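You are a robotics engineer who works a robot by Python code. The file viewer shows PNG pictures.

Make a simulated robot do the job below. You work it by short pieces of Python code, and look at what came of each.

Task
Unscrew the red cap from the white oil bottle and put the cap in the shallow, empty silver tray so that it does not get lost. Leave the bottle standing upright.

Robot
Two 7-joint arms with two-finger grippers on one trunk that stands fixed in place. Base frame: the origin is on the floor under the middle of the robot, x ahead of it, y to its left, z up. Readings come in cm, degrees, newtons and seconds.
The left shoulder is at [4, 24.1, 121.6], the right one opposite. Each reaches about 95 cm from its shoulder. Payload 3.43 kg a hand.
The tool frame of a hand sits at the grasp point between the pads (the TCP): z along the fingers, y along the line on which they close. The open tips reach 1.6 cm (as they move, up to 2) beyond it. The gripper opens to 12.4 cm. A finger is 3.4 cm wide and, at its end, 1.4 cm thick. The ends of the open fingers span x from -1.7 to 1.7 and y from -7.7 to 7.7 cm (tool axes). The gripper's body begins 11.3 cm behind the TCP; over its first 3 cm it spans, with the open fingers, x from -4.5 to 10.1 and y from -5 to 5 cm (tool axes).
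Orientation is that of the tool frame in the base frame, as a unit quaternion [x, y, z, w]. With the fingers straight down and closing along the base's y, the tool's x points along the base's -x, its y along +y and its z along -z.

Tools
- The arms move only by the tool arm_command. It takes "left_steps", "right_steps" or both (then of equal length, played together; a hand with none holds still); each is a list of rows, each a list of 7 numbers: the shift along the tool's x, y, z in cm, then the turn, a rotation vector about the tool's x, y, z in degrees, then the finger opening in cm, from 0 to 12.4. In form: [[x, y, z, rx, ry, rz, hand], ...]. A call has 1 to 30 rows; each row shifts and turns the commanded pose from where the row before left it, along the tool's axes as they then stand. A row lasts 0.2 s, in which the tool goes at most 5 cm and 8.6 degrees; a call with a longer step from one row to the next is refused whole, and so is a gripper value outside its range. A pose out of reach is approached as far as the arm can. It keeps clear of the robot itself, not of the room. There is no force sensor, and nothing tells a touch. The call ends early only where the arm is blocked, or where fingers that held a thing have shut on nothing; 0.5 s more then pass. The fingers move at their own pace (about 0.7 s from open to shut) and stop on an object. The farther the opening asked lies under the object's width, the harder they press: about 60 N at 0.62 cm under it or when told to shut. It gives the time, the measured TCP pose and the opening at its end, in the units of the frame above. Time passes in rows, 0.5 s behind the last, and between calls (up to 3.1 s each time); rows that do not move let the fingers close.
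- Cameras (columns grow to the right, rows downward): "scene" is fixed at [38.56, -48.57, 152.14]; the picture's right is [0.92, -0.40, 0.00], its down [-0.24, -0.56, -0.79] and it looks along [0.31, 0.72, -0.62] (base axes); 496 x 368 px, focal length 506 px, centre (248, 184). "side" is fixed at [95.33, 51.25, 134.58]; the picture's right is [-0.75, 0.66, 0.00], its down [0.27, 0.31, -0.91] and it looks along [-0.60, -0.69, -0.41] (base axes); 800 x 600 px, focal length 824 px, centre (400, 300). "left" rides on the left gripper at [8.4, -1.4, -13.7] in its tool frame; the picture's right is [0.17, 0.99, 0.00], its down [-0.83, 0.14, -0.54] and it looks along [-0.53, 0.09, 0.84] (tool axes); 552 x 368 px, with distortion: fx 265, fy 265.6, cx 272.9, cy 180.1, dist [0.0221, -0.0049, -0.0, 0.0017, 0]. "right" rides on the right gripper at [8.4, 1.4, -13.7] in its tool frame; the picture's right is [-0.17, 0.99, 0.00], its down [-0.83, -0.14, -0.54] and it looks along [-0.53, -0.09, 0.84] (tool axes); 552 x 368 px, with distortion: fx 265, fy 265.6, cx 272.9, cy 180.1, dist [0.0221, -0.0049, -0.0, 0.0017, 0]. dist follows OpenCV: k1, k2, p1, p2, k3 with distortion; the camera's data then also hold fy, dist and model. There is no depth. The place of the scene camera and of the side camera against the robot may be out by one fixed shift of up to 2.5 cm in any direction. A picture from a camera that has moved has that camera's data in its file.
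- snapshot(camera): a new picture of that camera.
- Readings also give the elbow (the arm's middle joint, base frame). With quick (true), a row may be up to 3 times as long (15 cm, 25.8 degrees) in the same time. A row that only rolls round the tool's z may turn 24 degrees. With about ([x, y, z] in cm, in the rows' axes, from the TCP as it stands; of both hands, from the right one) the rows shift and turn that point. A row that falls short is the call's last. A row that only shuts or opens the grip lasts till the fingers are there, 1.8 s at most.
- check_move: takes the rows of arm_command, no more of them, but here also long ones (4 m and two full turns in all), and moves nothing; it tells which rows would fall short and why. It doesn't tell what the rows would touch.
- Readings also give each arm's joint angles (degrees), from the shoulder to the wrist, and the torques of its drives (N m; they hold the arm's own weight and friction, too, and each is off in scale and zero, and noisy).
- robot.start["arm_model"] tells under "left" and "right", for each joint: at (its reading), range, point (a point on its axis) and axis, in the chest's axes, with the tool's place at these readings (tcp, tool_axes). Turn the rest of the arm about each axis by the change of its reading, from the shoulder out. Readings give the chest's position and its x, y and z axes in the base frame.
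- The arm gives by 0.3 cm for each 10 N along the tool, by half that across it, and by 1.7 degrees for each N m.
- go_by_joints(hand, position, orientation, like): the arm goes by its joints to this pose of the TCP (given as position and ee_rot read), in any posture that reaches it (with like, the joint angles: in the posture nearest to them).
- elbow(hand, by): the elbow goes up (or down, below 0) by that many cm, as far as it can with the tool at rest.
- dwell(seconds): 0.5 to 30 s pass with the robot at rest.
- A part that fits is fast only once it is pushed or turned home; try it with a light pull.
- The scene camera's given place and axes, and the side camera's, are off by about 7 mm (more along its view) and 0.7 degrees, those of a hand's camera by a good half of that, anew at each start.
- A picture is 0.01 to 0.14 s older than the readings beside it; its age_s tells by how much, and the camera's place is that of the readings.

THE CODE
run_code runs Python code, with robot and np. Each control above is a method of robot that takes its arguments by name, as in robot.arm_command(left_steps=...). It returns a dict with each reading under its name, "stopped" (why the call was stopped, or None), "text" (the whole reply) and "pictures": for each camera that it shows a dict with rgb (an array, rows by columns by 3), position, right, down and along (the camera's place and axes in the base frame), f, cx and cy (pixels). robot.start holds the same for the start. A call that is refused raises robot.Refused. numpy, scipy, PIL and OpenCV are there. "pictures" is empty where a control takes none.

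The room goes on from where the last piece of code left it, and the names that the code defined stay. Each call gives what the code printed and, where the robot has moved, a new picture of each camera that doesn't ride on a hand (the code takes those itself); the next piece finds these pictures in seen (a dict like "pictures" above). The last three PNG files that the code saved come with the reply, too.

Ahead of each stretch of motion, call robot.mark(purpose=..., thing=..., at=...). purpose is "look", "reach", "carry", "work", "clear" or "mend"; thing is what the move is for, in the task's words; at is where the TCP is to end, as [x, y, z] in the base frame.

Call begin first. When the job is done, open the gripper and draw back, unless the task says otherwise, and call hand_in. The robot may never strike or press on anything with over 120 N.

Request:
begin()

```text
The code runs in /workdir/runs/start0.
time_s: 0.0
left_position: [38.28, 16.48, 116.19]
left_ee_rot: [-0.001, 1.0, -0.001, 0.0]
left_width: 12.39
left_joint angles: [113.9, 45.0, -83.6, 121.0, -107.1, 125.3, -144.5]
left_joint torques: [16.09, -1.19, 8.27, -3.36, 0.23, 0.1, -0.13]
left_elbow: [29.15, 47.9, 133.55]
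right_position: [31.98, -11.51, 119.58]
right_ee_rot: [0.001, 1.0, 0.001, -0.001]
right_width: 12.37
right_joint angles: [116.5, 37.4, -76.3, 124.7, -99.3, 125.6, -130.7]
right_joint torques: [16.01, -2.36, 6.98, -4.27, -0.06, 0.11, -0.09]
right_elbow: [31.54, -43.94, 135.89]
chest position: [0.0, 0.07, 121.56]
chest axes: [[1.0, 0.0, 0.0], [0.0, 1.0, 0.0], [0.0, 0.0, 1.0]]
at 0 s; pictures: scene, side
```

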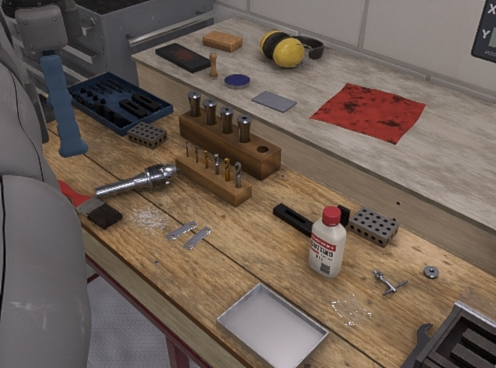

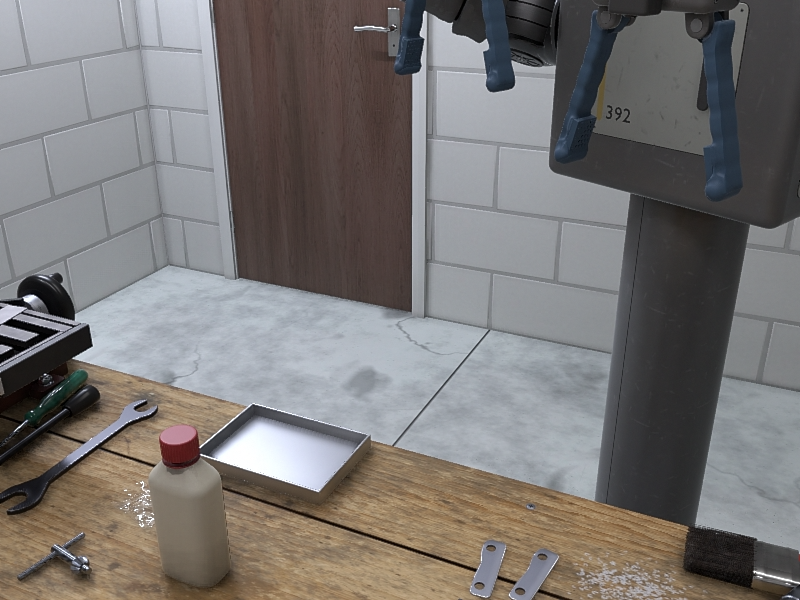

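```python
import numpy as np, json
from PIL import Image
s=robot.start
print(s.keys())
print(json.dumps(s['arm_model'],default=lambda o:np.array(o).tolist()))
for k,p in s['pictures'].items():
    print(k,{a:b for a,b in p.items() if a!='rgb'})
    im=Image.fromarray(p['rgb']); im.save(k+'0.png')
for c in ['left','right']:
    r=robot.snapshot(camera=c)
    p=r['pictures'][c]
    print(c,{a:b for a,b in p.items() if a!='rgb'})
    globals()['p0_'+c]=p
    Image.fromarray(p['rgb']).resize((1104,736),Image.LANCZOS).save(c+'0.png')
Image.fromarray(s['pictures']['scene']['rgb']).resize((1488,1104),Image.LANCZOS).save('scene0b.png')
```

```text
dict_keys(['stopped', 'text', 'time_s', 'left_position', 'left_ee_rot', 'left_width', 'left_joint angles', 'left_joint torques', 'left_elbow', 'right_position', 'right_ee_rot', 'right_width', 'right_joint angles', 'right_joint torques', 'right_elbow', 'chest position', 'chest axes', 'pictures', 'arm_model'])
{"left": {"at": [113.91, 45.03, -83.59, 120.96, -107.1, 125.31, -144.49], "range": [[-66.0, 170.0], [-23.0, 147.0], [-147.0, 147.0], [2.0, 144.0], [-164.0, 164.0], [-164.0, 164.0], [-172.0, 172.0]], "point": [[4.0, 16.83, 0.0], [4.0, 24.12, 0.0], [11.1, 31.9, 3.15], [29.53, 47.84, 11.7], [34.14, 38.32, 15.06], [38.21, 16.47, 19.23], [38.21, 16.46, 13.73]], "axis": [[0.0, -1.0, 0.0], [-0.4053, 0.0, 0.9142], [-0.6461, -0.7075, -0.2864], [0.475, -0.0789, -0.8764], [-0.18, 0.9662, -0.1846], [0.5019, 0.7065, 0.4989], [0.0005, 0.0015, 1.0]], "slides": [false, false, false, false, false, false, false], "tcp": [38.2, 16.43, -5.27], "tool_axes": [[-1.0, -0.0019, 0.0005], [-0.0019, 1.0, -0.0015], [-0.0005, -0.0015, -1.0]]}, "right": {"at": [116.47, 37.36, -76.35, 124.67, -99.32, 125.58, -130.73], "range": [[-66.0, 170.0], [-23.0, 147.0], [-147.0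, 147.0], [2.0, 144.0], [-164.0, 164.0], [-164.0, 164.0], [-172.0, 172.0]], "point": [[4.0, -16.84, 0.0], [4.0, -24.13, 0.0], [11.82, -30.79, 3.89], [31.38, -43.94, 14.46], [33.35, -33.69, 18.22], [32.06, -11.5, 22.48], [32.05, -11.49, 16.98]], "axis": [[0.0, -1.0, 0.0], [0.4457, 0.0, -0.8952], [0.7115, -0.6068, 0.3543], [-0.5613, -0.1876, 0.806], [-0.0572, 0.9804, 0.1884], [-0.6554, 0.5677, -0.4983], [-0.0009, 0.0023, -1.0]], "slides": [false, false, false, false, false, false, false], "tcp": [32.04, -11.45, -2.02], "tool_axes": [[-1.0, 0.0023, 0.0009], [0.0023, 1.0, 0.0023], [-0.0009, 0.0023, -1.0]]}}
scene {'position': array([ 38.56, -48.57, 152.14]), 'right': array([ 0.918 , -0.3965,  0.    ]), 'down': array([-0.2439, -0.5647, -0.7884]), 'along': array([ 0.3126,  0.7238, -0.6151]), 'f': 505.5, 'cx': 248.0, 'cy': 184.0, 'age_s': 0.044}
right {'position': array([ 23.72, -10.01, 133.26]), 'right': array([0.1672, 0.9859, 0.0033]), 'down': array([ 0.83  , -0.1425,  0.5392]), 'along': array([ 0.5322, -0.0874, -0.8422]), 'f': 265.0, 'cx': 272.9, 'cy': 180.1, 'fy': 265.6, 'dist': array([ 0.0221, -0.0049, -0.    ,  0.0017,  0.    ]), 'model': 'radial', 'age_s': 0.024}
left {'position': array([ 29.69,  15.07, 129.94]), 'right': array([-0.1676,  0.9859, -0.0019]), 'down': array([0.8309, 0.1422, 0.5378]), 'along': array([ 0.5305,  0.0886, -0.8431]), 'f': 265.0, 'cx': 272.9, 'cy': 180.1, 'fy': 265.6, 'dist': array([ 0.0221, -0.0049, -0.    ,  0.0017,  0.    ]), 'model': 'radial', 'age_s': 0.027}
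side {'position': array([ 95.33,  51.25, 134.58]), 'right': array([-0.7526,  0.6585,  0.    ]), 'down': array([ 0.2721,  0.311 , -0.9107]), 'along': array([-0.5996, -0.6854, -0.4132]), 'f': 824.2, 'cx': 400.0, 'cy': 300.0, 'age_s': 0.043}
left {'position': array([ 29.69,  15.07, 129.94]), 'right': array([-0.1676,  0.9859, -0.0019]), 'down': array([0.8309, 0.1422, 0.5378]), 'along': array([ 0.5305,  0.0886, -0.8431]), 'f': 265.0, 'cx': 272.9, 'cy': 180.1, 'fy': 265.6, 'dist': array([ 0.0221, -0.0049, -0.    ,  0.0017,  0.    ]), 'model': 'radial', 'age_s': 0.027}
right {'position': array([ 23.72, -10.01, 133.26]), 'right': array([0.1672, 0.9859, 0.0033]), 'down': array([ 0.83  , -0.1425,  0.5392]), 'along': array([ 0.5322, -0.0874, -0.8422]), 'f': 265.0, 'cx': 272.9, 'cy': 180.1, 'fy': 265.6, 'dist': array([ 0.0221, -0.0049, -0.    ,  0.0017,  0.    ]), 'model': 'radial', 'age_s': 0.024}
at 0 s; pictures: left0.png, right0.png, scene0b.png
```

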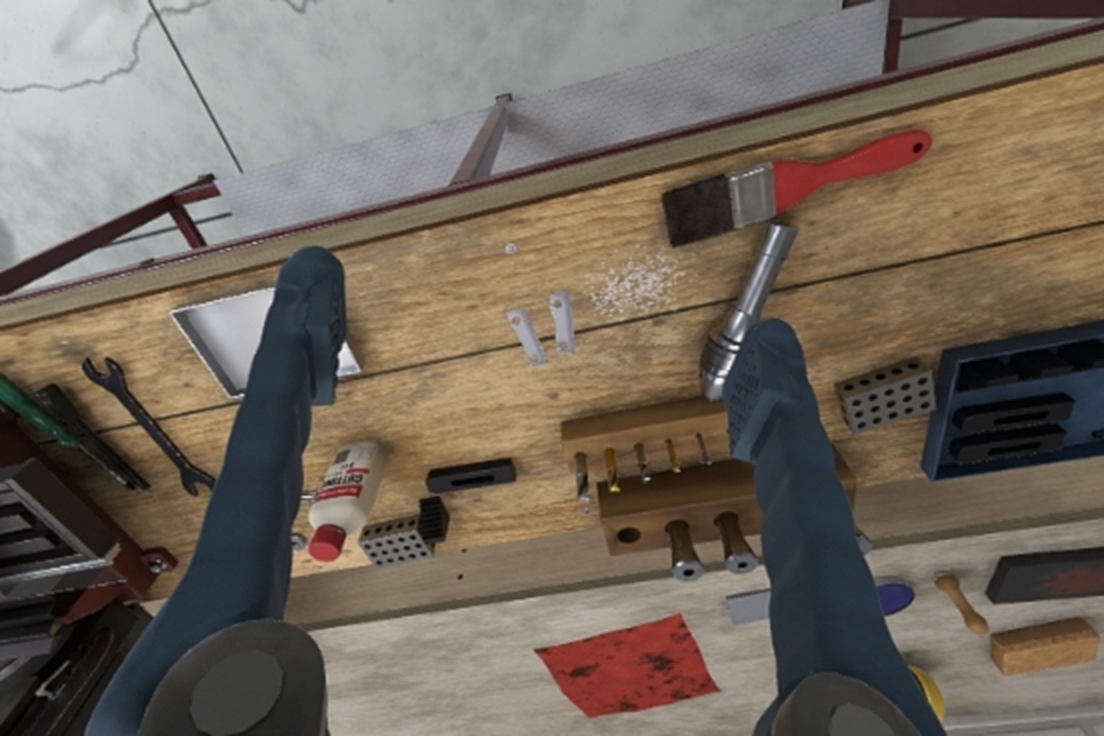

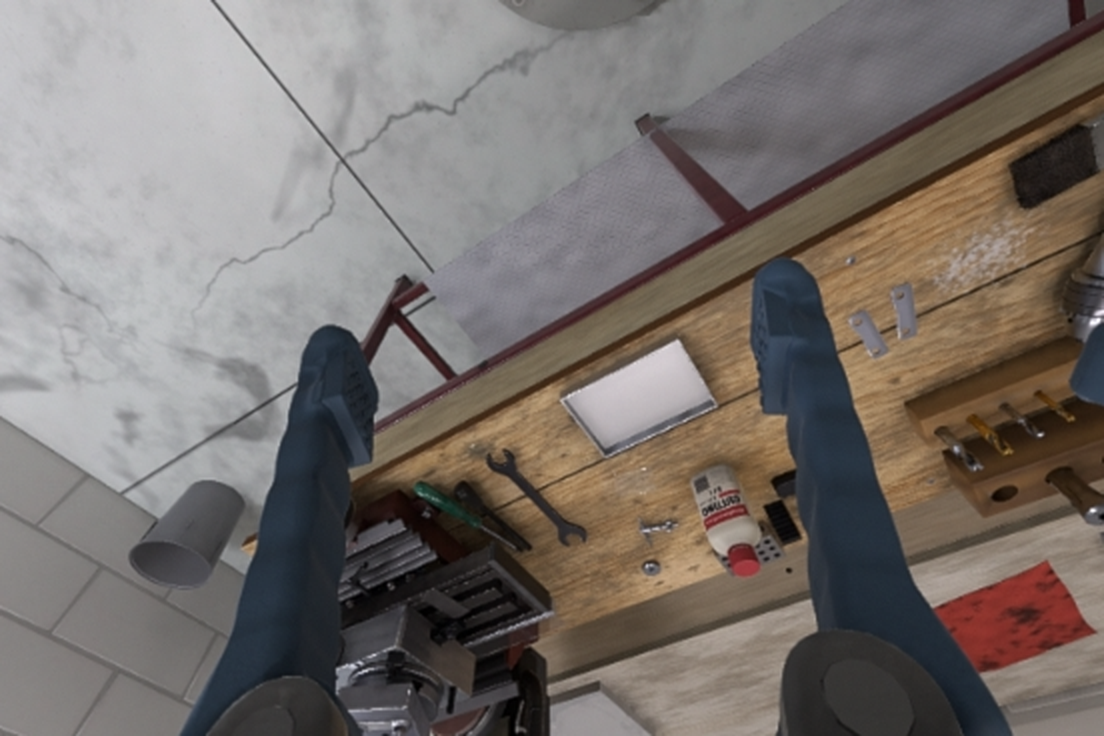

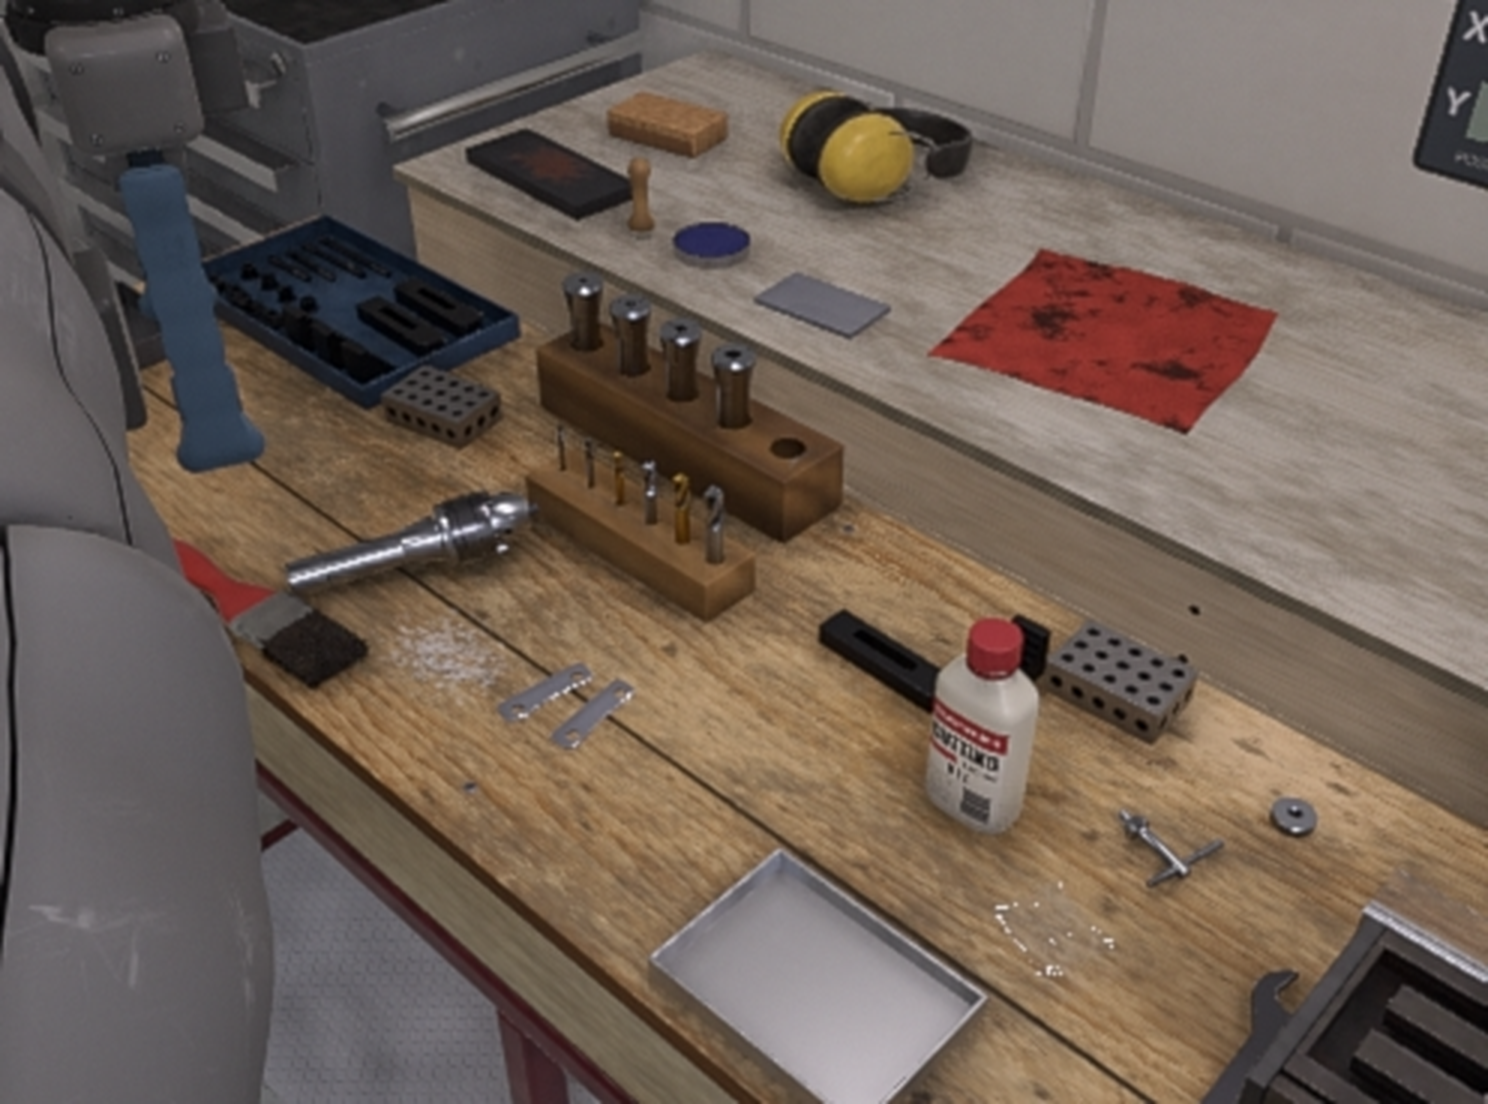

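```python
import cv2
from scipy.spatial.transform import Rotation as R
from scipy.optimize import least_squares
P0=dict(scene=s['pictures']['scene'],side=s['pictures']['side'],left=p0_left,right=p0_right)
def ray(p,u,v):
    K=np.array([[p['f'],0,p['cx']],[0,p.get('fy',p['f']),p['cy']],[0,0,1.]])
    d=np.array(p.get('dist',np.zeros(5)),float)
    x,y=cv2.undistortPoints(np.array([[[u,v]]],float),K,d)[0,0]
    r=x*np.array(p['right'])+y*np.array(p['down'])+np.array(p['along'])
    return np.array(p['position'],float),r/np.linalg.norm(r)
def proj(p,X):
    X=np.atleast_2d(X)-np.array(p['position'])
    c=np.stack([X@p['right'],X@p['down'],X@p['along']],1)
    K=np.array([[p['f'],0,p['cx']],[0,p.get('fy',p['f']),p['cy']],[0,0,1.]])
    d=np.array(p.get('dist',np.zeros(5)),float)
    return cv2.projectPoints(c.astype(float),np.zeros(3),np.zeros(3),K,d)[0][:,0]
def tri(obs):
    A=np.zeros((3,3));b=np.zeros(3);rs=[]
    for p,u,v in obs:
        o,r=ray(p,u,v);M=np.eye(3)-np.outer(r,r);A+=M;b+=M@o;rs.append((o,M))
    X=np.linalg.solve(A,b)
    return X,[round(float(np.linalg.norm(M@(X-o))),2) for o,M in rs]
def onz(p,u,v,z):
    o,r=ray(p,u,v);return o+r*(z-o[2])/r[2]
def crop(p,u0,v0,u1,v1,k,name=None,step=10,pts=None):
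    im=cv2.resize(np.ascontiguousarray(p['rgb'][v0:v1,u0:u1]),None,fx=k,fy=k,interpolation=cv2.INTER_CUBIC)
    for u in range((u0//step+1)*step,u1,step):
        x=int((u-u0+.5)*k);cv2.line(im,(x,0),(x,8),(0,255,0),1);cv2.putText(im,str(u),(x-12,20),0,.35,(0,255,0),1)
        for v in range((v0//step+1)*step,v1,step):
            y=int((v-v0+.5)*k);cv2.circle(im,(x,y),1,(0,255,0),-1)
    for v in range((v0//step+1)*step,v1,step):
        y=int((v-v0+.5)*k);cv2.line(im,(0,y),(8,y),(0,255,0),1);cv2.putText(im,str(v),(10,y+4),0,.35,(0,255,0),1)
    if pts is not None:
        for u,v in proj(p,pts):
            cv2.circle(im,(int((u-u0+.5)*k),int((v-v0+.5)*k)),1,(0,255,255),-1)
    if name: Image.fromarray(im).save(name)
    return im
crop(P0['scene'],210,195,360,368,6,'a.png')
crop(P0['side'],130,390,390,600,5,'b.png',20)
a=crop(P0['left'],70,130,210,290,5);b=crop(P0['right'],265,140,405,300,5)
Image.fromarray(np.hstack([a,b])).save('c.png')
```

```text
at 0 s; pictures: a.png, b.png, c.png
```

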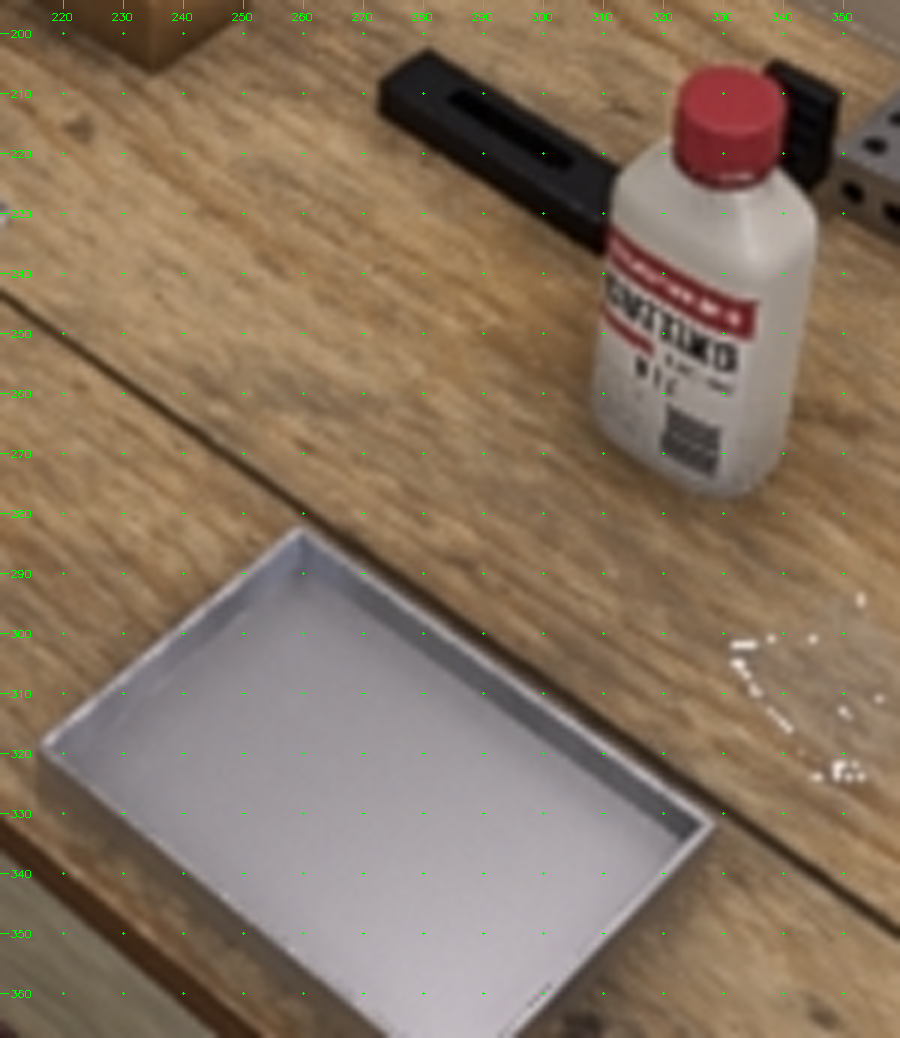

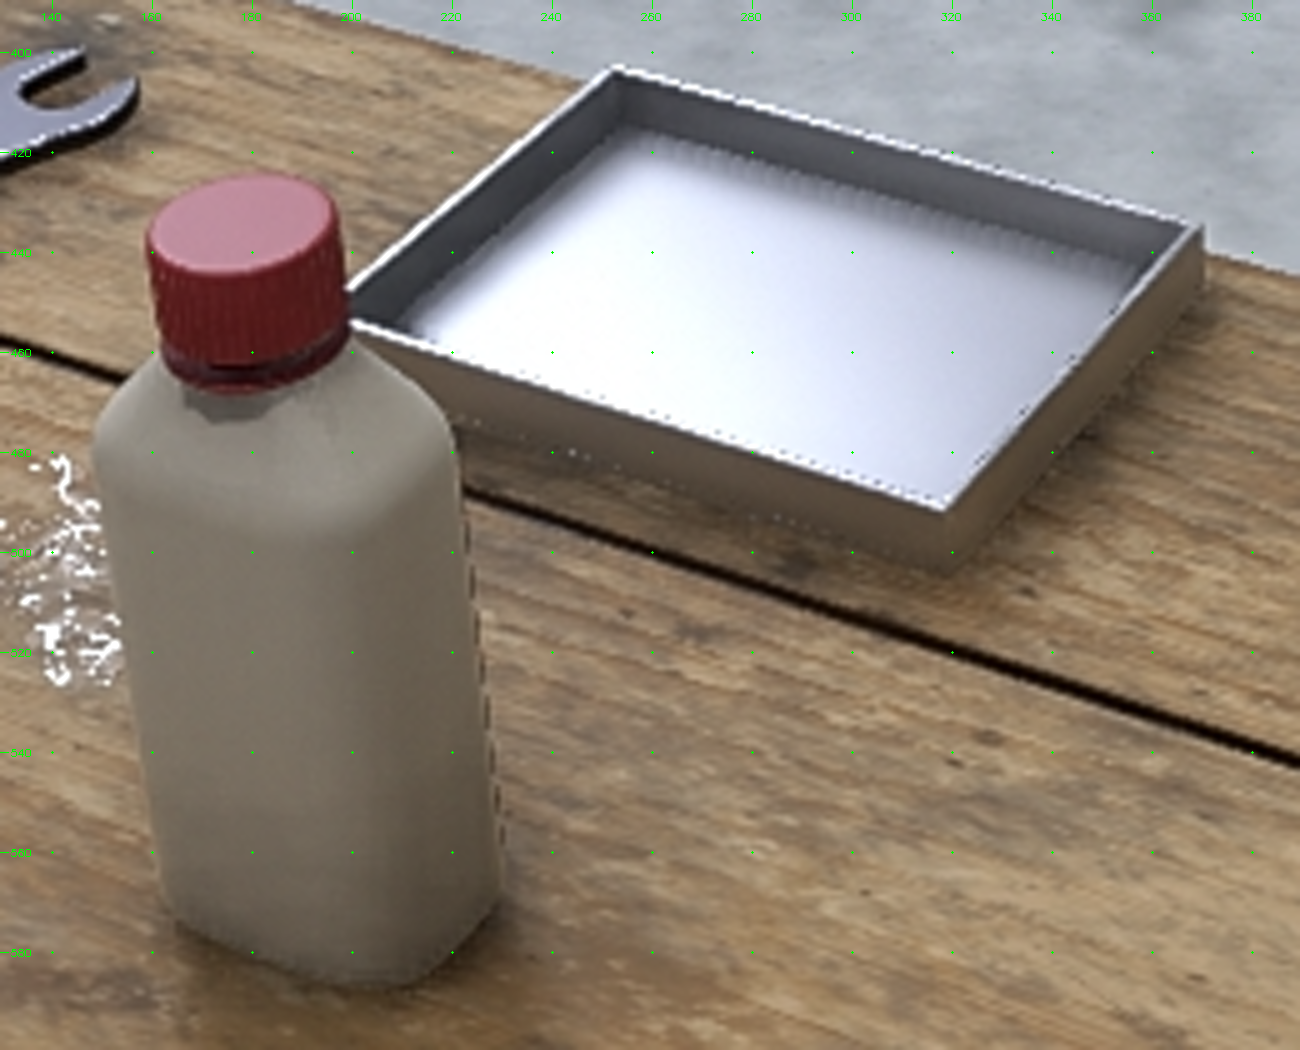

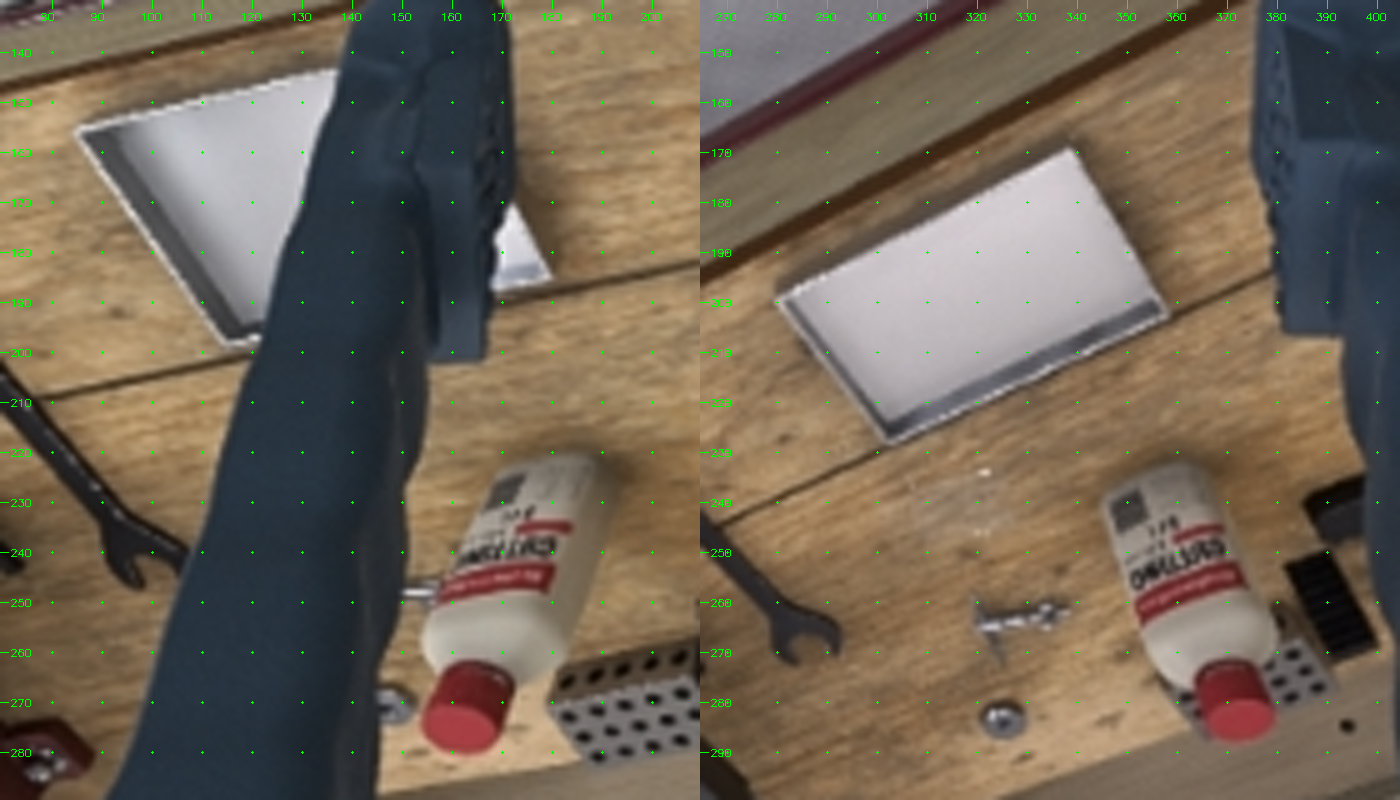

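```python
a=crop(P0['scene'],70,180,230,280,6)
b=crop(P0['side'],450,480,770,600,3,step=20)
Image.fromarray(np.vstack([a,b])).save('a.png')
a=crop(P0['left'],230,70,390,200,5);b=crop(P0['right'],392,60,552,190,5)
Image.fromarray(np.hstack([a,b])).save('b.png')
a=crop(P0['left'],170,190,400,310,5);b=crop(P0['scene'],170,80,400,260,5)
Image.fromarray(np.vstack([a,b])).save('c.png')
```

```text
at 0 s; pictures: a.png, b.png, c.png
```

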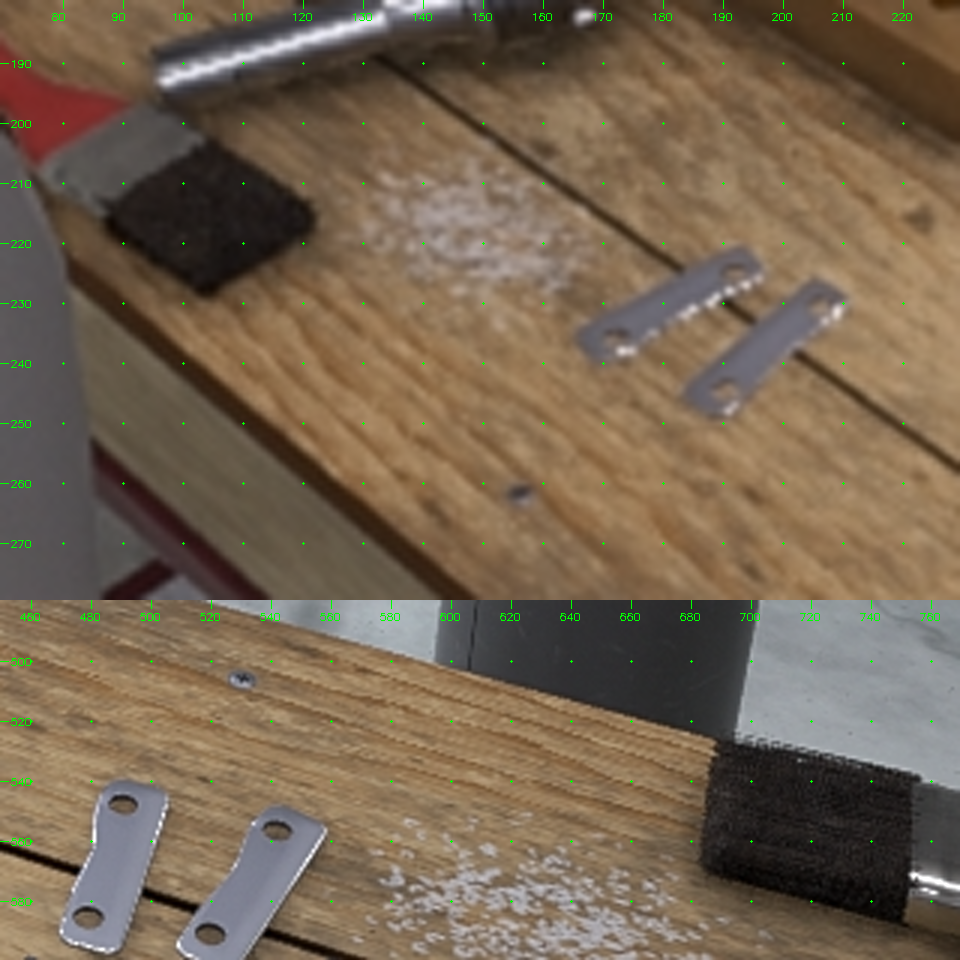

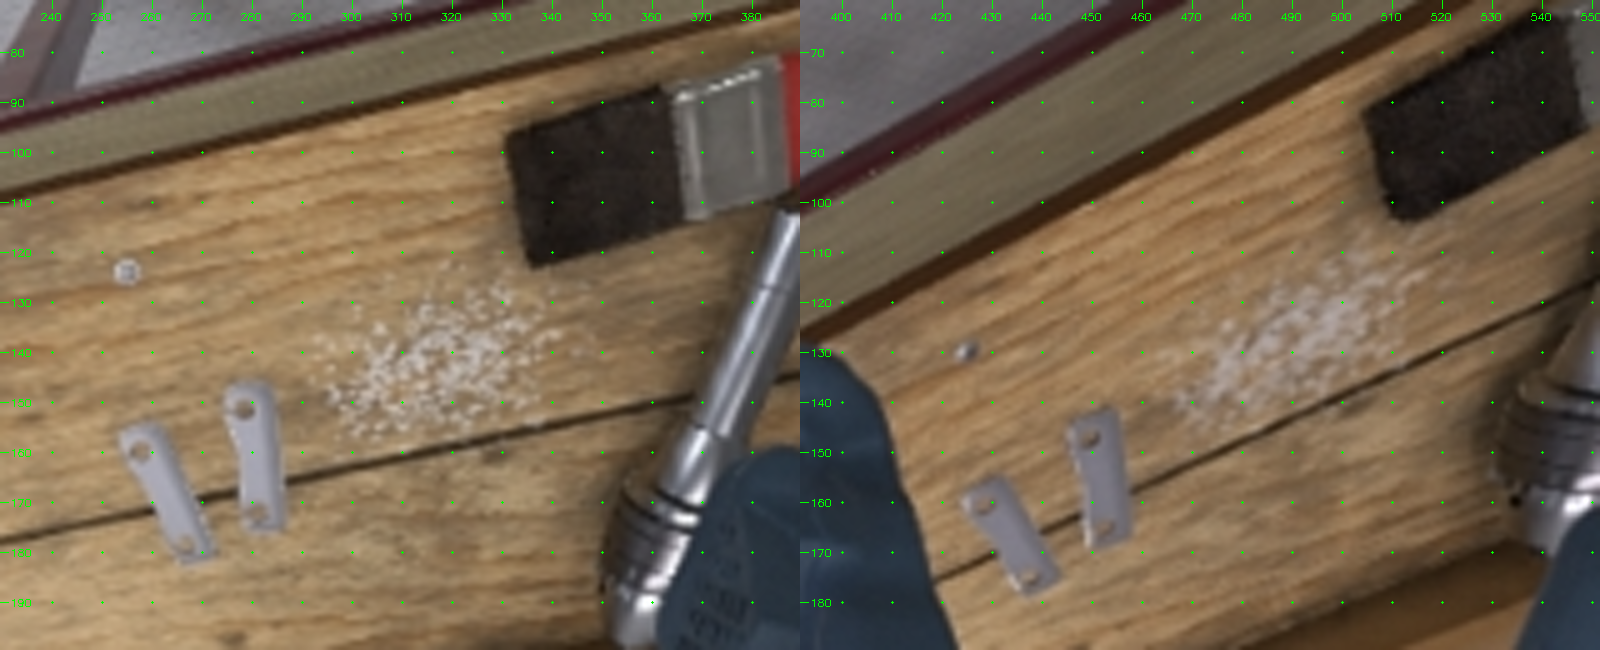

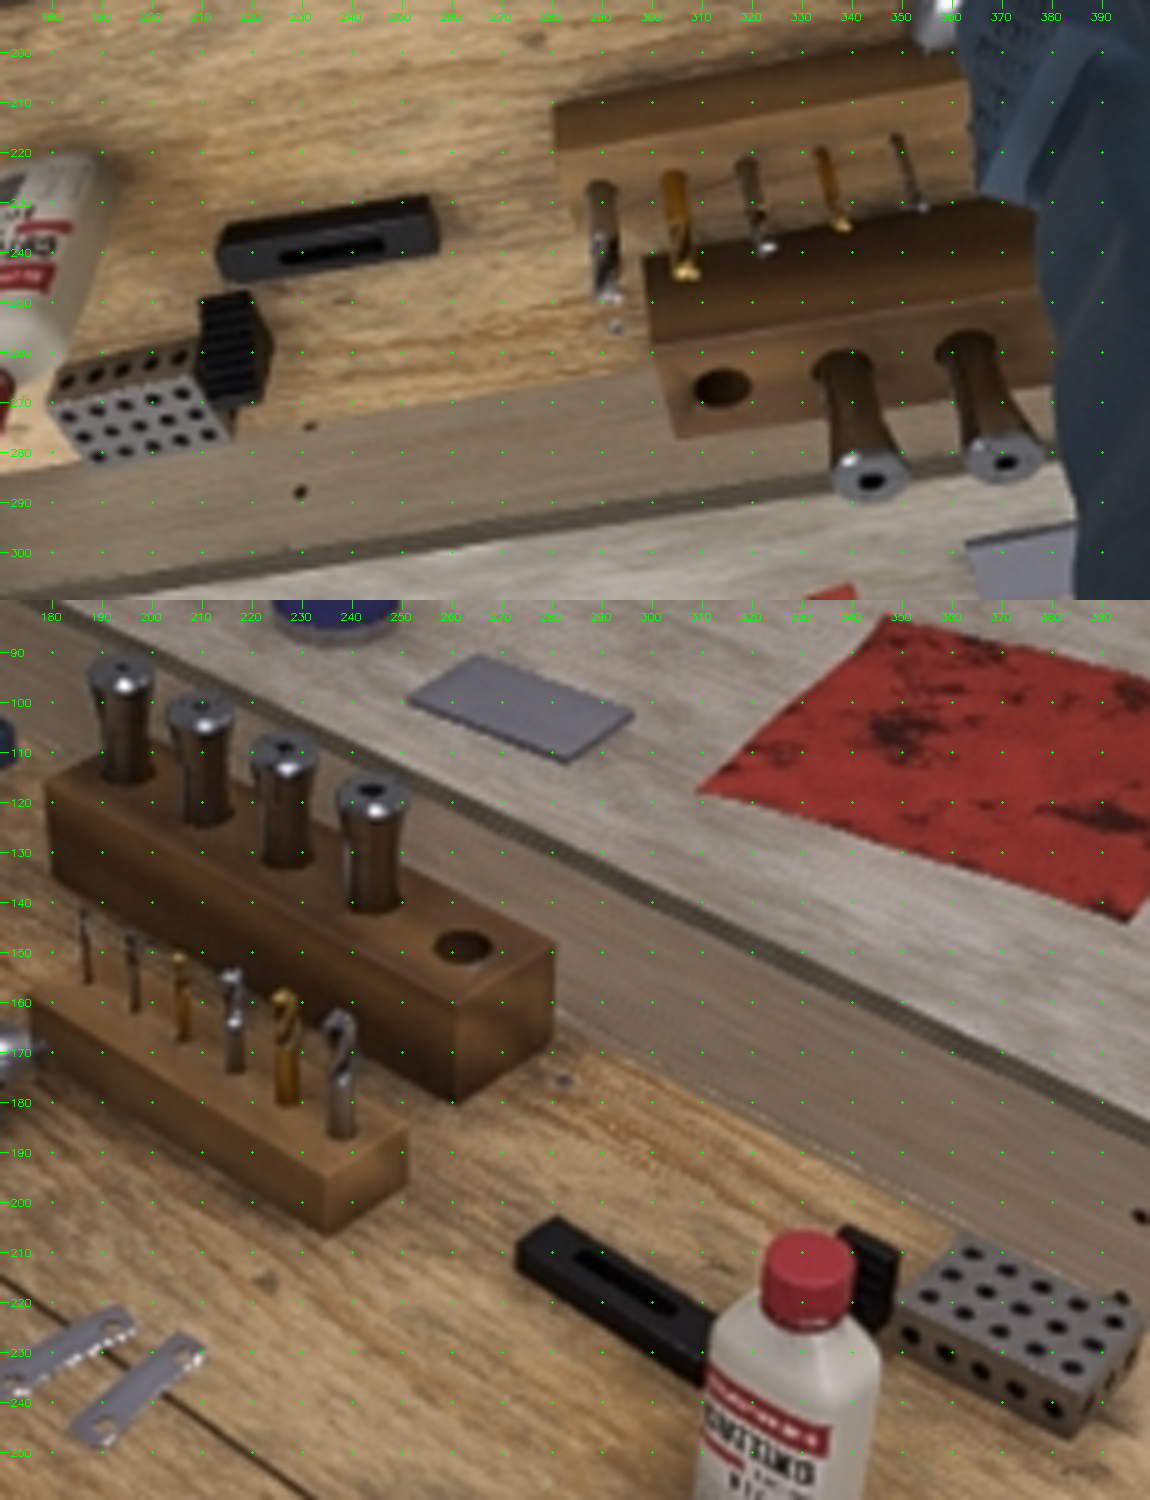

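```python
PICS={k:(k,P0[k]) for k in P0}   # name -> (camera, picture)
OBS={
'cap':dict(scene=(331.5,210.7),side=(178,434.2),left=(161.8,275),right=(372.7,283.3)),
'A':dict(scene=(259.5,282.5),side=(318.5,491.5),left=(180,185),right=(358.3,202.7)),
'B':dict(scene=(328.3,331.5),left=(114.8,198.5),right=(302.5,228.3)),
'C':dict(side=(252.7,402.7),left=(84.7,155.7),right=(279.7,199.3)),
'D':dict(scene=(216.5,318.2),side=(370,434.7),right=(339,169)),
'screw':dict(scene=(156.2,261.8),side=(530.3,506),left=(255,123.8),right=(424.8,129.8)),
'h1':dict(scene=(190.3,244.4),side=(490.5,547.5),left=(257.6,159.6),right=(428.2,160.3)),
'h2':dict(scene=(206.3,230.2),side=(478.8,585.2),left=(266.4,178.3),right=(437.6,175)),
'h3':dict(scene=(172.3,235.8),side=(541.8,556.2),left=(278.4,151.3),right=(449.5,147)),
'h4':dict(scene=(192,224.7),side=(519.7,590.7),left=(280.7,172),right=(452.4,164.8)),
'washer':dict(scene=(431,271.2),right=(325.3,283.3),left=(148,270.3)),
'hole':dict(scene=(262.2,148.8),left=(313.8,267),right=(501.5,246.3)),
'col1':dict(scene=(244,117.6),left=(343.8,285.7)),
'col2':dict(scene=(226.5,109),left=(370.6,282)),
'knot':dict(scene=(397.7,202.8),left=(229.6,287.8),right=(394,284.6)),
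'screw2':dict(scene=(282.3,175.6),left=(292.8,255.2)),
'mill':dict(scene=(237.5,163),left=(291.5,248.5),right=(487,232.5)),
'rag1':dict(scene=(309,117.7),left=(339.8,306.3),right=(523.5,280.3)),
'rag2':dict(scene=(395.3,143.8),left=(266.5,324.3)),
}
def adj(p,c):
    M=np.array([p['right'],p['down'],p['along']],float).T
    U,_,Vt=np.linalg.svd(M);M=U@Vt
    M2=M@R.from_rotvec(np.radians(c[3:6])).as_matrix()
    q=dict(p);q['position']=np.array(p['position'])+M@c[:3];q['right'],q['down'],q['along']=M2.T
    return q
CAMS=['scene','side','left','right']
def cal(cam,p,x=None):
    x=XC if x is None else x
    i=CAMS.index(cam);q=adj(p,x[6*i:6*i+6])
    if i<2:q['position']=q['position']+x[24:27]
    return q
def bundle(extra=None):
    global XC,PT
    names=list(OBS)
    X0=[tri([(PICS[k][1],*uv) for k,uv in OBS[n].items()])[0] for n in names]
    sig=np.array([.5,.5,.8,.5,.5,.5]*2+[.28,.28,.4,.28,.28,.28]*2+[1.2]*3)
    def f(x):
        C={k:cal(c,p,x) for k,(c,p) in PICS.items()};X=dict(zip(names,x[27:].reshape(-1,3)))
        r=[x[:27]/sig]
        for k in C:
            ns=[n for n in names if k in OBS[n]]
            if ns:r.append(((proj(C[k],np.array([X[n] for n in ns]))-np.array([OBS[n][k] for n in ns]))/.5).ravel())
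        for grp in (['A','B','C','D'],['h1','h2','h3','h4'],['screw','screw2']):
            z=np.array([X[n][2] for n in grp]);r.append((z-z.mean())/.05)
        if extra: r.append(extra(C,X))
        return np.concatenate(r)
    o=least_squares(f,np.r_[np.zeros(27),np.ravel(X0)],loss='soft_l1')
    XC=o.x[:27];PT=dict(zip(names,o.x[27:].reshape(-1,3)))
    cov=np.linalg.inv(o.jac.T@o.jac);sd=np.sqrt(np.diag(cov))[27:].reshape(-1,3)
    print('cost',o.cost);print(XC[:24].reshape(4,6).round(2),XC[24:].round(2))
    for n,d in zip(names,sd):
        print(n,PT[n].round(2),d.round(2),[np.linalg.norm(proj(cal(*PICS[k]),PT[n])[0]-uv).round(1).item() for k,uv in OBS[n].items()])
np.set_printoptions(suppress=True,precision=3,linewidth=150)
bundle()
```

```text
cost 8.348424830632357
[[-0.27 -0.08  0.21 -0.19 -0.13  0.21]
 [-0.12  0.14  0.2  -0.23 -0.05  0.02]
 [ 0.05  0.21  0.18 -0.26  0.14  0.  ]
 [-0.15 -0.1  -0.19  0.11 -0.08 -0.17]] [-0.64  0.73 -1.07]
cap [73.25  2.17 98.73] [0.5  0.29 0.44] [0.1, 0.1, 0.2, 0.1]
A [61.09  2.31 87.39] [0.42 0.29 0.51] [0.4, 0.1, 0.0, 0.4]
B [ 66.51 -10.42  87.41] [0.47 0.32 0.51] [0.2, 0.1, 0.4]
C [ 57.52 -14.31  87.4 ] [0.41 0.33 0.51] [0.0, 0.0, 0.1]
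D [52.06 -1.53 87.41] [0.38 0.28 0.51] [0.4, 0.2, 0.3]
screw [47.01 14.87 85.93] [0.36 0.29 0.52] [0.1, 0.1, 0.4, 0.2]
h1 [53.77 16.35 86.11] [0.39 0.3  0.51] [0.2, 0.1, 0.1, 0.1]
h2 [57.61 18.69 86.12] [0.41 0.31 0.51] [0.2, 0.1, 0.4, 0.1]
h3 [51.4  19.85 86.13] [0.38 0.31 0.51] [0.2, 0.1, 0.1, 0.3]
h4 [55.65 21.19 86.12] [0.4  0.32 0.51] [0.2, 0.1, 0.5, 0.2]
washer [89.1  -6.28 86.3 ] [0.66 0.35 0.56] [0.1, 0.3, 0.2]
hole [75.09 31.93 91.4 ] [0.56 0.42 0.53] [0.1, 0.1, 0.1]
col1 [73.07 36.78 96.82] [0.54 0.45 0.5 ] [0.1, 0.1]
col2 [71.02 41.54 96.84] [0.54 0.5  0.51] [0.0, 0.0]
knot [98.28 14.25 82.45] [0.76 0.4  0.62] [0.0, 0.1, 0.1]
screw2 [78.21 28.3  85.93] [0.58 0.4  0.52] [0.1, 0.1]
mill [66.72 24.99 94.71] [0.48 0.36 0.49] [0.3, 0.5, 0.7]
rag1 [93.23 44.22 87.99] [0.76 0.59 0.61] [0.3, 0.1, 0.3]
rag2 [105.23  26.18  88.06] [0.84 0.47 0.6 ] [0.2, 0.2]
at 0 s; pictures: none, as the robot has not moved
```

```python
C0={k:cal(k,P0[k]) for k in P0}
# silhouette points of the bottle body
sil={'side':[(149.5,490),(153,510),(156,530),(159,550),(162,569),(222.5,490),(225.5,520),(228,545),(230.3,566),(170,576.5),(180,580.8),(192,585.3),(202,586.8),(212,585.3),(220,579.5),(227,572.5)],
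     'scene':[(311,232),(309.5,248),(308.2,262),(345.3,236),(343.2,250),(341,265),(312,268.8),(320,274),(329,277.3),(336,275.5)]}
def rrect(c,w,d,r,yaw,z,n=10):
    pts=[]
    for i,(sx,sy) in enumerate([(1,1),(-1,1),(-1,-1),(1,-1)]):
        for a in np.linspace(i*np.pi/2,(i+1)*np.pi/2,n):
            pts.append([sx*(d/2-r)+r*np.cos(a),sy*(w/2-r)+r*np.sin(a),0])
    return R.from_euler('z',yaw,degrees=True).apply(pts)+[c[0],c[1],z]
from scipy.spatial import ConvexHull
def hd(pts2,q):
    h=ConvexHull(pts2);return (np.array(q)@h.equations[:,:2].T+h.equations[:,2]).max(1)
def f(x):
    w,d,r,yaw,dx,dy=x;c=PT['cap'][:2]+[dx,dy]
    pts=np.vstack([rrect(c,w,d,r,yaw,86.1),rrect(c,w,d,r,yaw,95.5)])
    return np.concatenate([hd(proj(C0[k],pts),sil[k]) for k in sil]+[[dx/.1,dy/.1]])
o=least_squares(f,[5.2,3.7,1,23,0,0]);print(o.x,o.fun.round(1))
w,d,r,yaw,dx,dy=o.x;c=PT['cap']
def circ(c,r,z,n=30):
    a=np.linspace(0,2*np.pi,n,endpoint=False);return np.c_[c[0]+r*np.cos(a),c[1]+r*np.sin(a),np.full(n,z)]
pts=np.vstack([rrect(c,w,d,r,yaw,86.1),rrect(c,w,d,r,yaw,94.8),circ(c,1.45,c[2]),circ(c,1.45,c[2]-1.7)])
a=crop(C0['side'],130,410,250,600,5,None,20,pts);b=crop(C0['scene'],295,195,360,290,10,None,10,pts)
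Image.fromarray(np.hstack([a,b])).save('a.png')
for n,ob in dict(barL=[('scene',276.5,205.5),('left',256.5,235.5)],step=[('scene',343,207),('left',217,271)],blockNL=[('scene',348.5,219),('left',209,264)],blockNR=[('scene',384.5,238),('left',180,270.5)],rack=[('scene',235,195),('left',281,219.5)],rack2=[('scene',261,160),('left',300.5,258.5)]).items():
    print(n,tri([(C0[k],u,v) for k,u,v in ob]))
print('bar end',onz(C0['left'],214,242,87.1))
print('key',onz(C0['scene'],375,272,86.3),onz(C0['scene'],407,282,86.3))
print('vise corner',tri([(C0['scene'],456,302),(C0['right'],276,306)]),tri([(C0['side'],90,325),(C0['right'],247,272)]))
print('table edge',onz(C0['side'],400,447,85.9),onz(C0['side'],690,526,85.9))
```

```text
[ 5.439  3.781  1.502 23.647 -0.048 -0.004] [ 0.1 -0.2 -0.1  0.  -0.   0.3 -0.  -0.3 -0.  -0.2  0.2  0.1 -0.3  0.3 -0.4 -0.   0.4  0.2  0.1 -0.1  0.1  0.2  0.1  0.2 -0.3  0.2 -0.5 -0. ]
barL (array([72.105, 18.706, 87.168]), [0.04, 0.04])
step (array([82.068, 10.977, 89.64 ]), [0.13, 0.13])
blockNL (array([82.053,  8.877, 88.175]), [0.04, 0.04])
blockNR (array([85.299,  2.144, 88.195]), [0.08, 0.08])
rack (array([65.146, 22.879, 88.927]), [0.06, 0.06])
rack2 (array([73.261, 28.59 , 91.18 ]), [0.06, 0.06])
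bar end [75.725  9.512 87.1  ]
key [80.315 -2.62  86.3  ] [83.903 -6.587 86.3  ]
vise corner (array([ 79.884, -18.914,  97.345]), [0.07, 0.07]) (array([ 69.286, -23.661,  96.416]), [0.57, 0.57])
table edge [49.755  0.329 85.9  ] [38.669 25.685 85.9  ]
at 0 s; pictures: a.png
```

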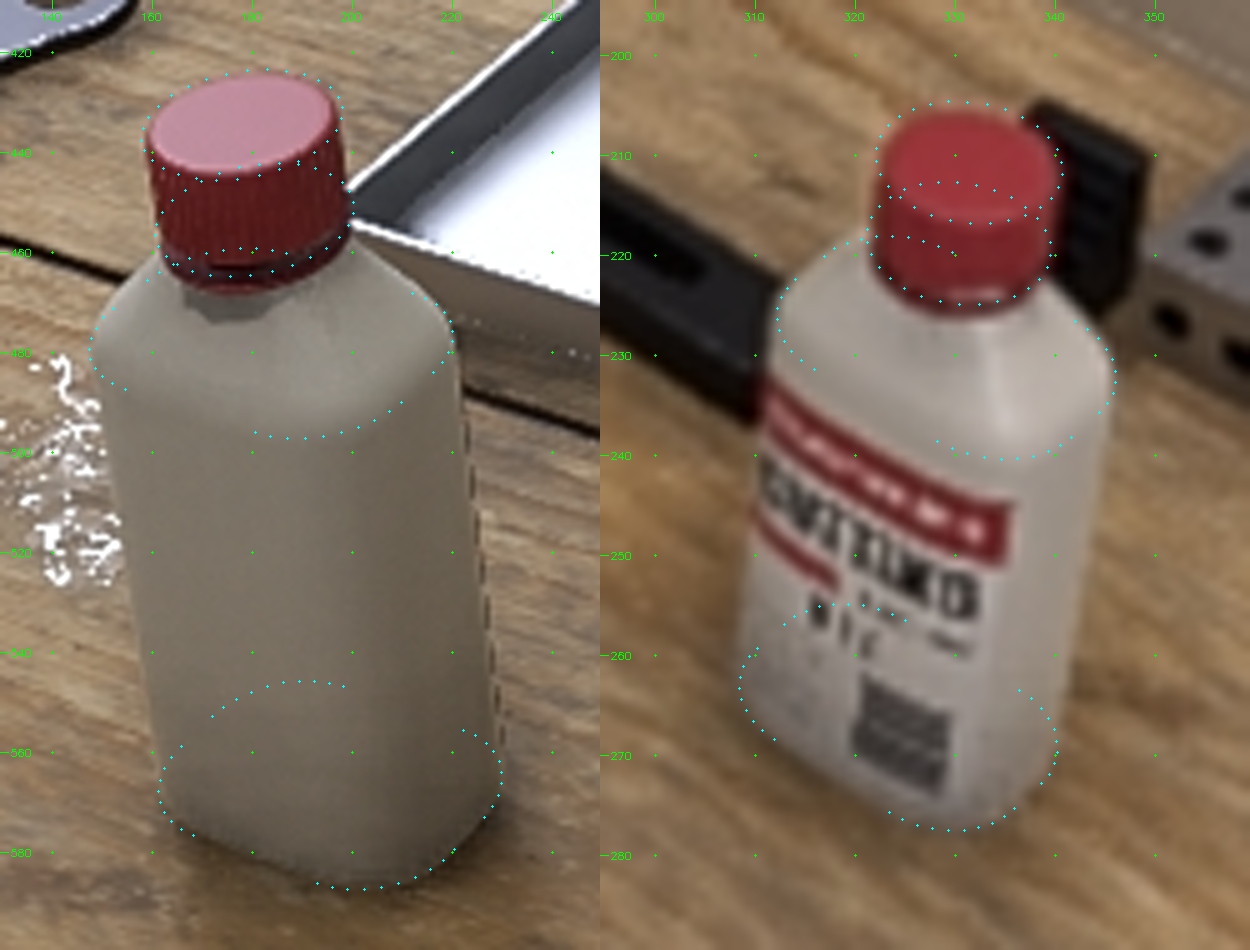

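```python
AM=s['arm_model'];CH=np.array(s['chest position'])
def fk(h,q):
    m=AM[h];Rm=np.eye(3);t=np.zeros(3);pts=[]
    for i in range(7):
        p=np.array(m['point'][i]);a=np.array(m['axis'][i]);a=a/np.linalg.norm(a)
        pts.append(Rm@p+t+CH)
        Ri=R.from_rotvec(a*np.radians(q[i]-m['at'][i])).as_matrix()
        t=t+Rm@(p-Ri@p);Rm=Rm@Ri
    return Rm@np.array(m['tcp'])+t+CH,R.from_matrix(Rm@np.array(m['tool_axes']).T),np.array(pts)
def ik(h,pos,rot,q0):
    rg=np.array(AM[h]['range'])
    def f(q):
        p,r,_=fk(h,q);return np.r_[p-pos,np.degrees((r*rot.inv()).as_rotvec())*.5,(q-q0)*.003]
    o=least_squares(f,np.clip(q0,rg[:,0]+1,rg[:,1]-1),bounds=(rg[:,0],rg[:,1]));return o.x,np.linalg.norm(o.fun[:6])
def ori(yaw,pitch,flip=False):
    # fingers point along yaw, pitch degrees below level; camera under the hand unless flip
    y,p=np.radians([yaw,pitch]);z=np.array([np.cos(y)*np.cos(p),np.sin(y)*np.cos(p),-np.sin(p)]);yy=np.array([-np.sin(y),np.cos(y),0])
    if flip:yy=-yy
    return R.from_matrix(np.c_[np.cross(yy,z),yy,z])
B=PT['cap'].copy()
for h,yaw in (('left',-66.4),('left',23.6),('right',23.6)):
  for pitch,fl in ((35,False),(42,False),(25,True)):
    for pos in ([B[0],B[1],91.5],[64,0,94]):
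        q,e=ik(h,np.array(pos),ori(yaw,pitch,fl),np.array(AM[h]['at']));print(h,yaw,pitch,fl,np.round(pos),q.round(),round(e,2),fk(h,q)[2][[3,5]].round().tolist())
for h in ('left','right'):
  for pos in ([B[0],B[1],98.5],[69,3,98.5],[66,0,98.5],[64,0,101],[59.3,-6,88]):
    for yaw in (0,):
        q,e=ik(h,np.array(pos),ori(yaw,90),np.array(AM[h]['at']));print(h,yaw,np.round(pos),q.round(),round(e,2),fk(h,q)[2][[3,5]].round().tolist())
```

```text
left -66.4 35 False [73.  2. 92.] [  98.   16. -141.   61. -143.  -34.  -95.] 0.01 [[40.0, 32.0, 124.0], [65.0, 21.0, 106.0]]
left -66.4 35 False [64  0 94] [ 106.   23. -140.   90. -133.  -15. -118.] 0.01 [[38.0, 37.0, 129.0], [56.0, 18.0, 108.0]]
left -66.4 42 False [73.  2. 92.] [ 101.   21. -134.   82.  -90.    2. -172.] 7.01 [[39.0, 35.0, 126.0], [58.0, 16.0, 107.0]]
left -66.4 42 False [64  0 94] [ 106.   25. -134.   96.  -90.    5. -172.] 3.01 [[37.0, 38.0, 129.0], [53.0, 15.0, 110.0]]
left -66.4 25 True [73.  2. 92.] [ 55.  22. -52.  61. -91.  54. -75.] 0.0 [[34.0, 36.0, 103.0], [64.0, 23.0, 102.0]]
left -66.4 25 True [64  0 94] [  39.   24.  -37.   90. -119.   61.  -55.] 0.0 [[27.0, 37.0, 96.0], [55.0, 20.0, 104.0]]
left 23.6 35 False [73.  2. 92.] [  90.   -1. -118.   69. -164.   91.  -94.] 0.0 [[41.0, 21.0, 120.0], [55.0, -6.0, 106.0]]
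left 23.6 35 False [64  0 94] [  98.   -2. -121.   89. -164.  104.  -87.] 0.0 [[40.0, 20.0, 125.0], [46.0, -8.0, 108.0]]
left 23.6 42 False [73.  2. 92.] [  86.    2. -108.   67. -164.   92. -105.] 0.0 [[41.0, 22.0, 118.0], [57.0, -5.0, 108.0]]
left 23.6 42 False [64  0 94] [  94.    3. -112.   88. -164.  106.  -96.] 0.0 [[41.0, 23.0, 123.0], [47.0, -7.0, 110.0]]
left 23.6 25 True [73.  2. 92.] [ 135.  -23. -147.  118. -148.   64. -172.] 27.79 [[29.0, 8.0, 143.0], [34.0, -2.0, 112.0]]
left 23.6 25 True [64  0 94] [ 140.  -23. -147.  125. -150.   61. -172.] 21.42 [[27.0, 8.0, 145.0], [32.0, 0.0, 113.0]]
right 23.6 35 False [73.  2. 92.] [  87.   18. -111.   84. -164.   45. -109.] 0.05 [[40.0, -33.0, 118.0], [55.0, -6.0, 106.0]]
right 23.6 35 False [64  0 94] [ 101.   22. -122.  105. -164.   53.  -98.] 2.18 [[39.0, -36.0, 126.0], [47.0, -8.0, 110.0]]
right 23.6 42 False [73.  2. 92.] [  78.   19.  -93.   80. -155.   55. -137.] 0.0 [[39.0, -33.0, 114.0], [57.0, -5.0, 108.0]]
right 23.6 42 False [64  0 94] [  82.   28.  -98.  105. -164.   67. -127.] 0.0 [[37.0, -39.0, 116.0], [47.0, -7.0, 110.0]]
right 23.6 25 True [73.  2. 92.] [  69.   23.  -86.   81. -164.   42.   47.] 4.26 [[37.0, -35.0, 109.0], [56.0, -9.0, 105.0]]
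right 23.6 25 True [64  0 94] [  74.   34.  -89.  104. -164.   52.   49.] 6.54 [[35.0, -42.0, 113.0], [49.0, -12.0, 109.0]]
left 0 [73.  2. 98.] [  99.   -4. -119.   34.  -90.   93. -172.] 3.25 [[40.0, 19.0, 126.0], [69.0, 3.0, 123.0]]
left 0 [69.  3. 98.] [ 101.   -1. -118.   40.  -91.   96. -172.] 0.51 [[40.0, 21.0, 127.0], [68.0, 3.0, 123.0]]
left 0 [66.  0. 98.] [  94.    1.  -96.   47. -117.  107. -168.] 0.01 [[41.0, 22.0, 124.0], [66.0, 0.0, 123.0]]
left 0 [ 64   0 101] [  96.    4.  -96.   55. -117.  109. -164.] 0.0 [[41.0, 24.0, 125.0], [64.0, 0.0, 126.0]]
left 0 [59. -6. 88.] [  84.    0.  -96.   60. -122.   98. -149.] 0.0 [[40.0, 21.0, 117.0], [59.0, -6.0, 113.0]]
right 0 [73.  2. 98.] [  98.   -9. -118.   29.  -90.   94. -172.] 3.77 [[40.0, -15.0, 125.0], [69.0, 1.0, 123.0]]
right 0 [69.  3. 98.] [  99.  -10. -118.   32.  -91.   98. -172.] 1.15 [[39.0, -15.0, 126.0], [68.0, 3.0, 123.0]]
right 0 [66.  0. 98.] [  95.    1.  -98.   48. -114.  106. -168.] 0.01 [[41.0, -22.0, 124.0], [66.0, -0.0, 123.0]]
right 0 [ 64   0 101] [  97.    4.  -98.   56. -114.  107. -164.] 0.01 [[41.0, -24.0, 126.0], [64.0, 0.0, 126.0]]
right 0 [59. -6. 88.] [  86.   18.  -99.   76. -120.   95. -150.] 0.0 [[40.0, -32.0, 119.0], [59.0, -6.0, 113.0]]
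at 0 s; pictures: none, as the robot has not moved
```

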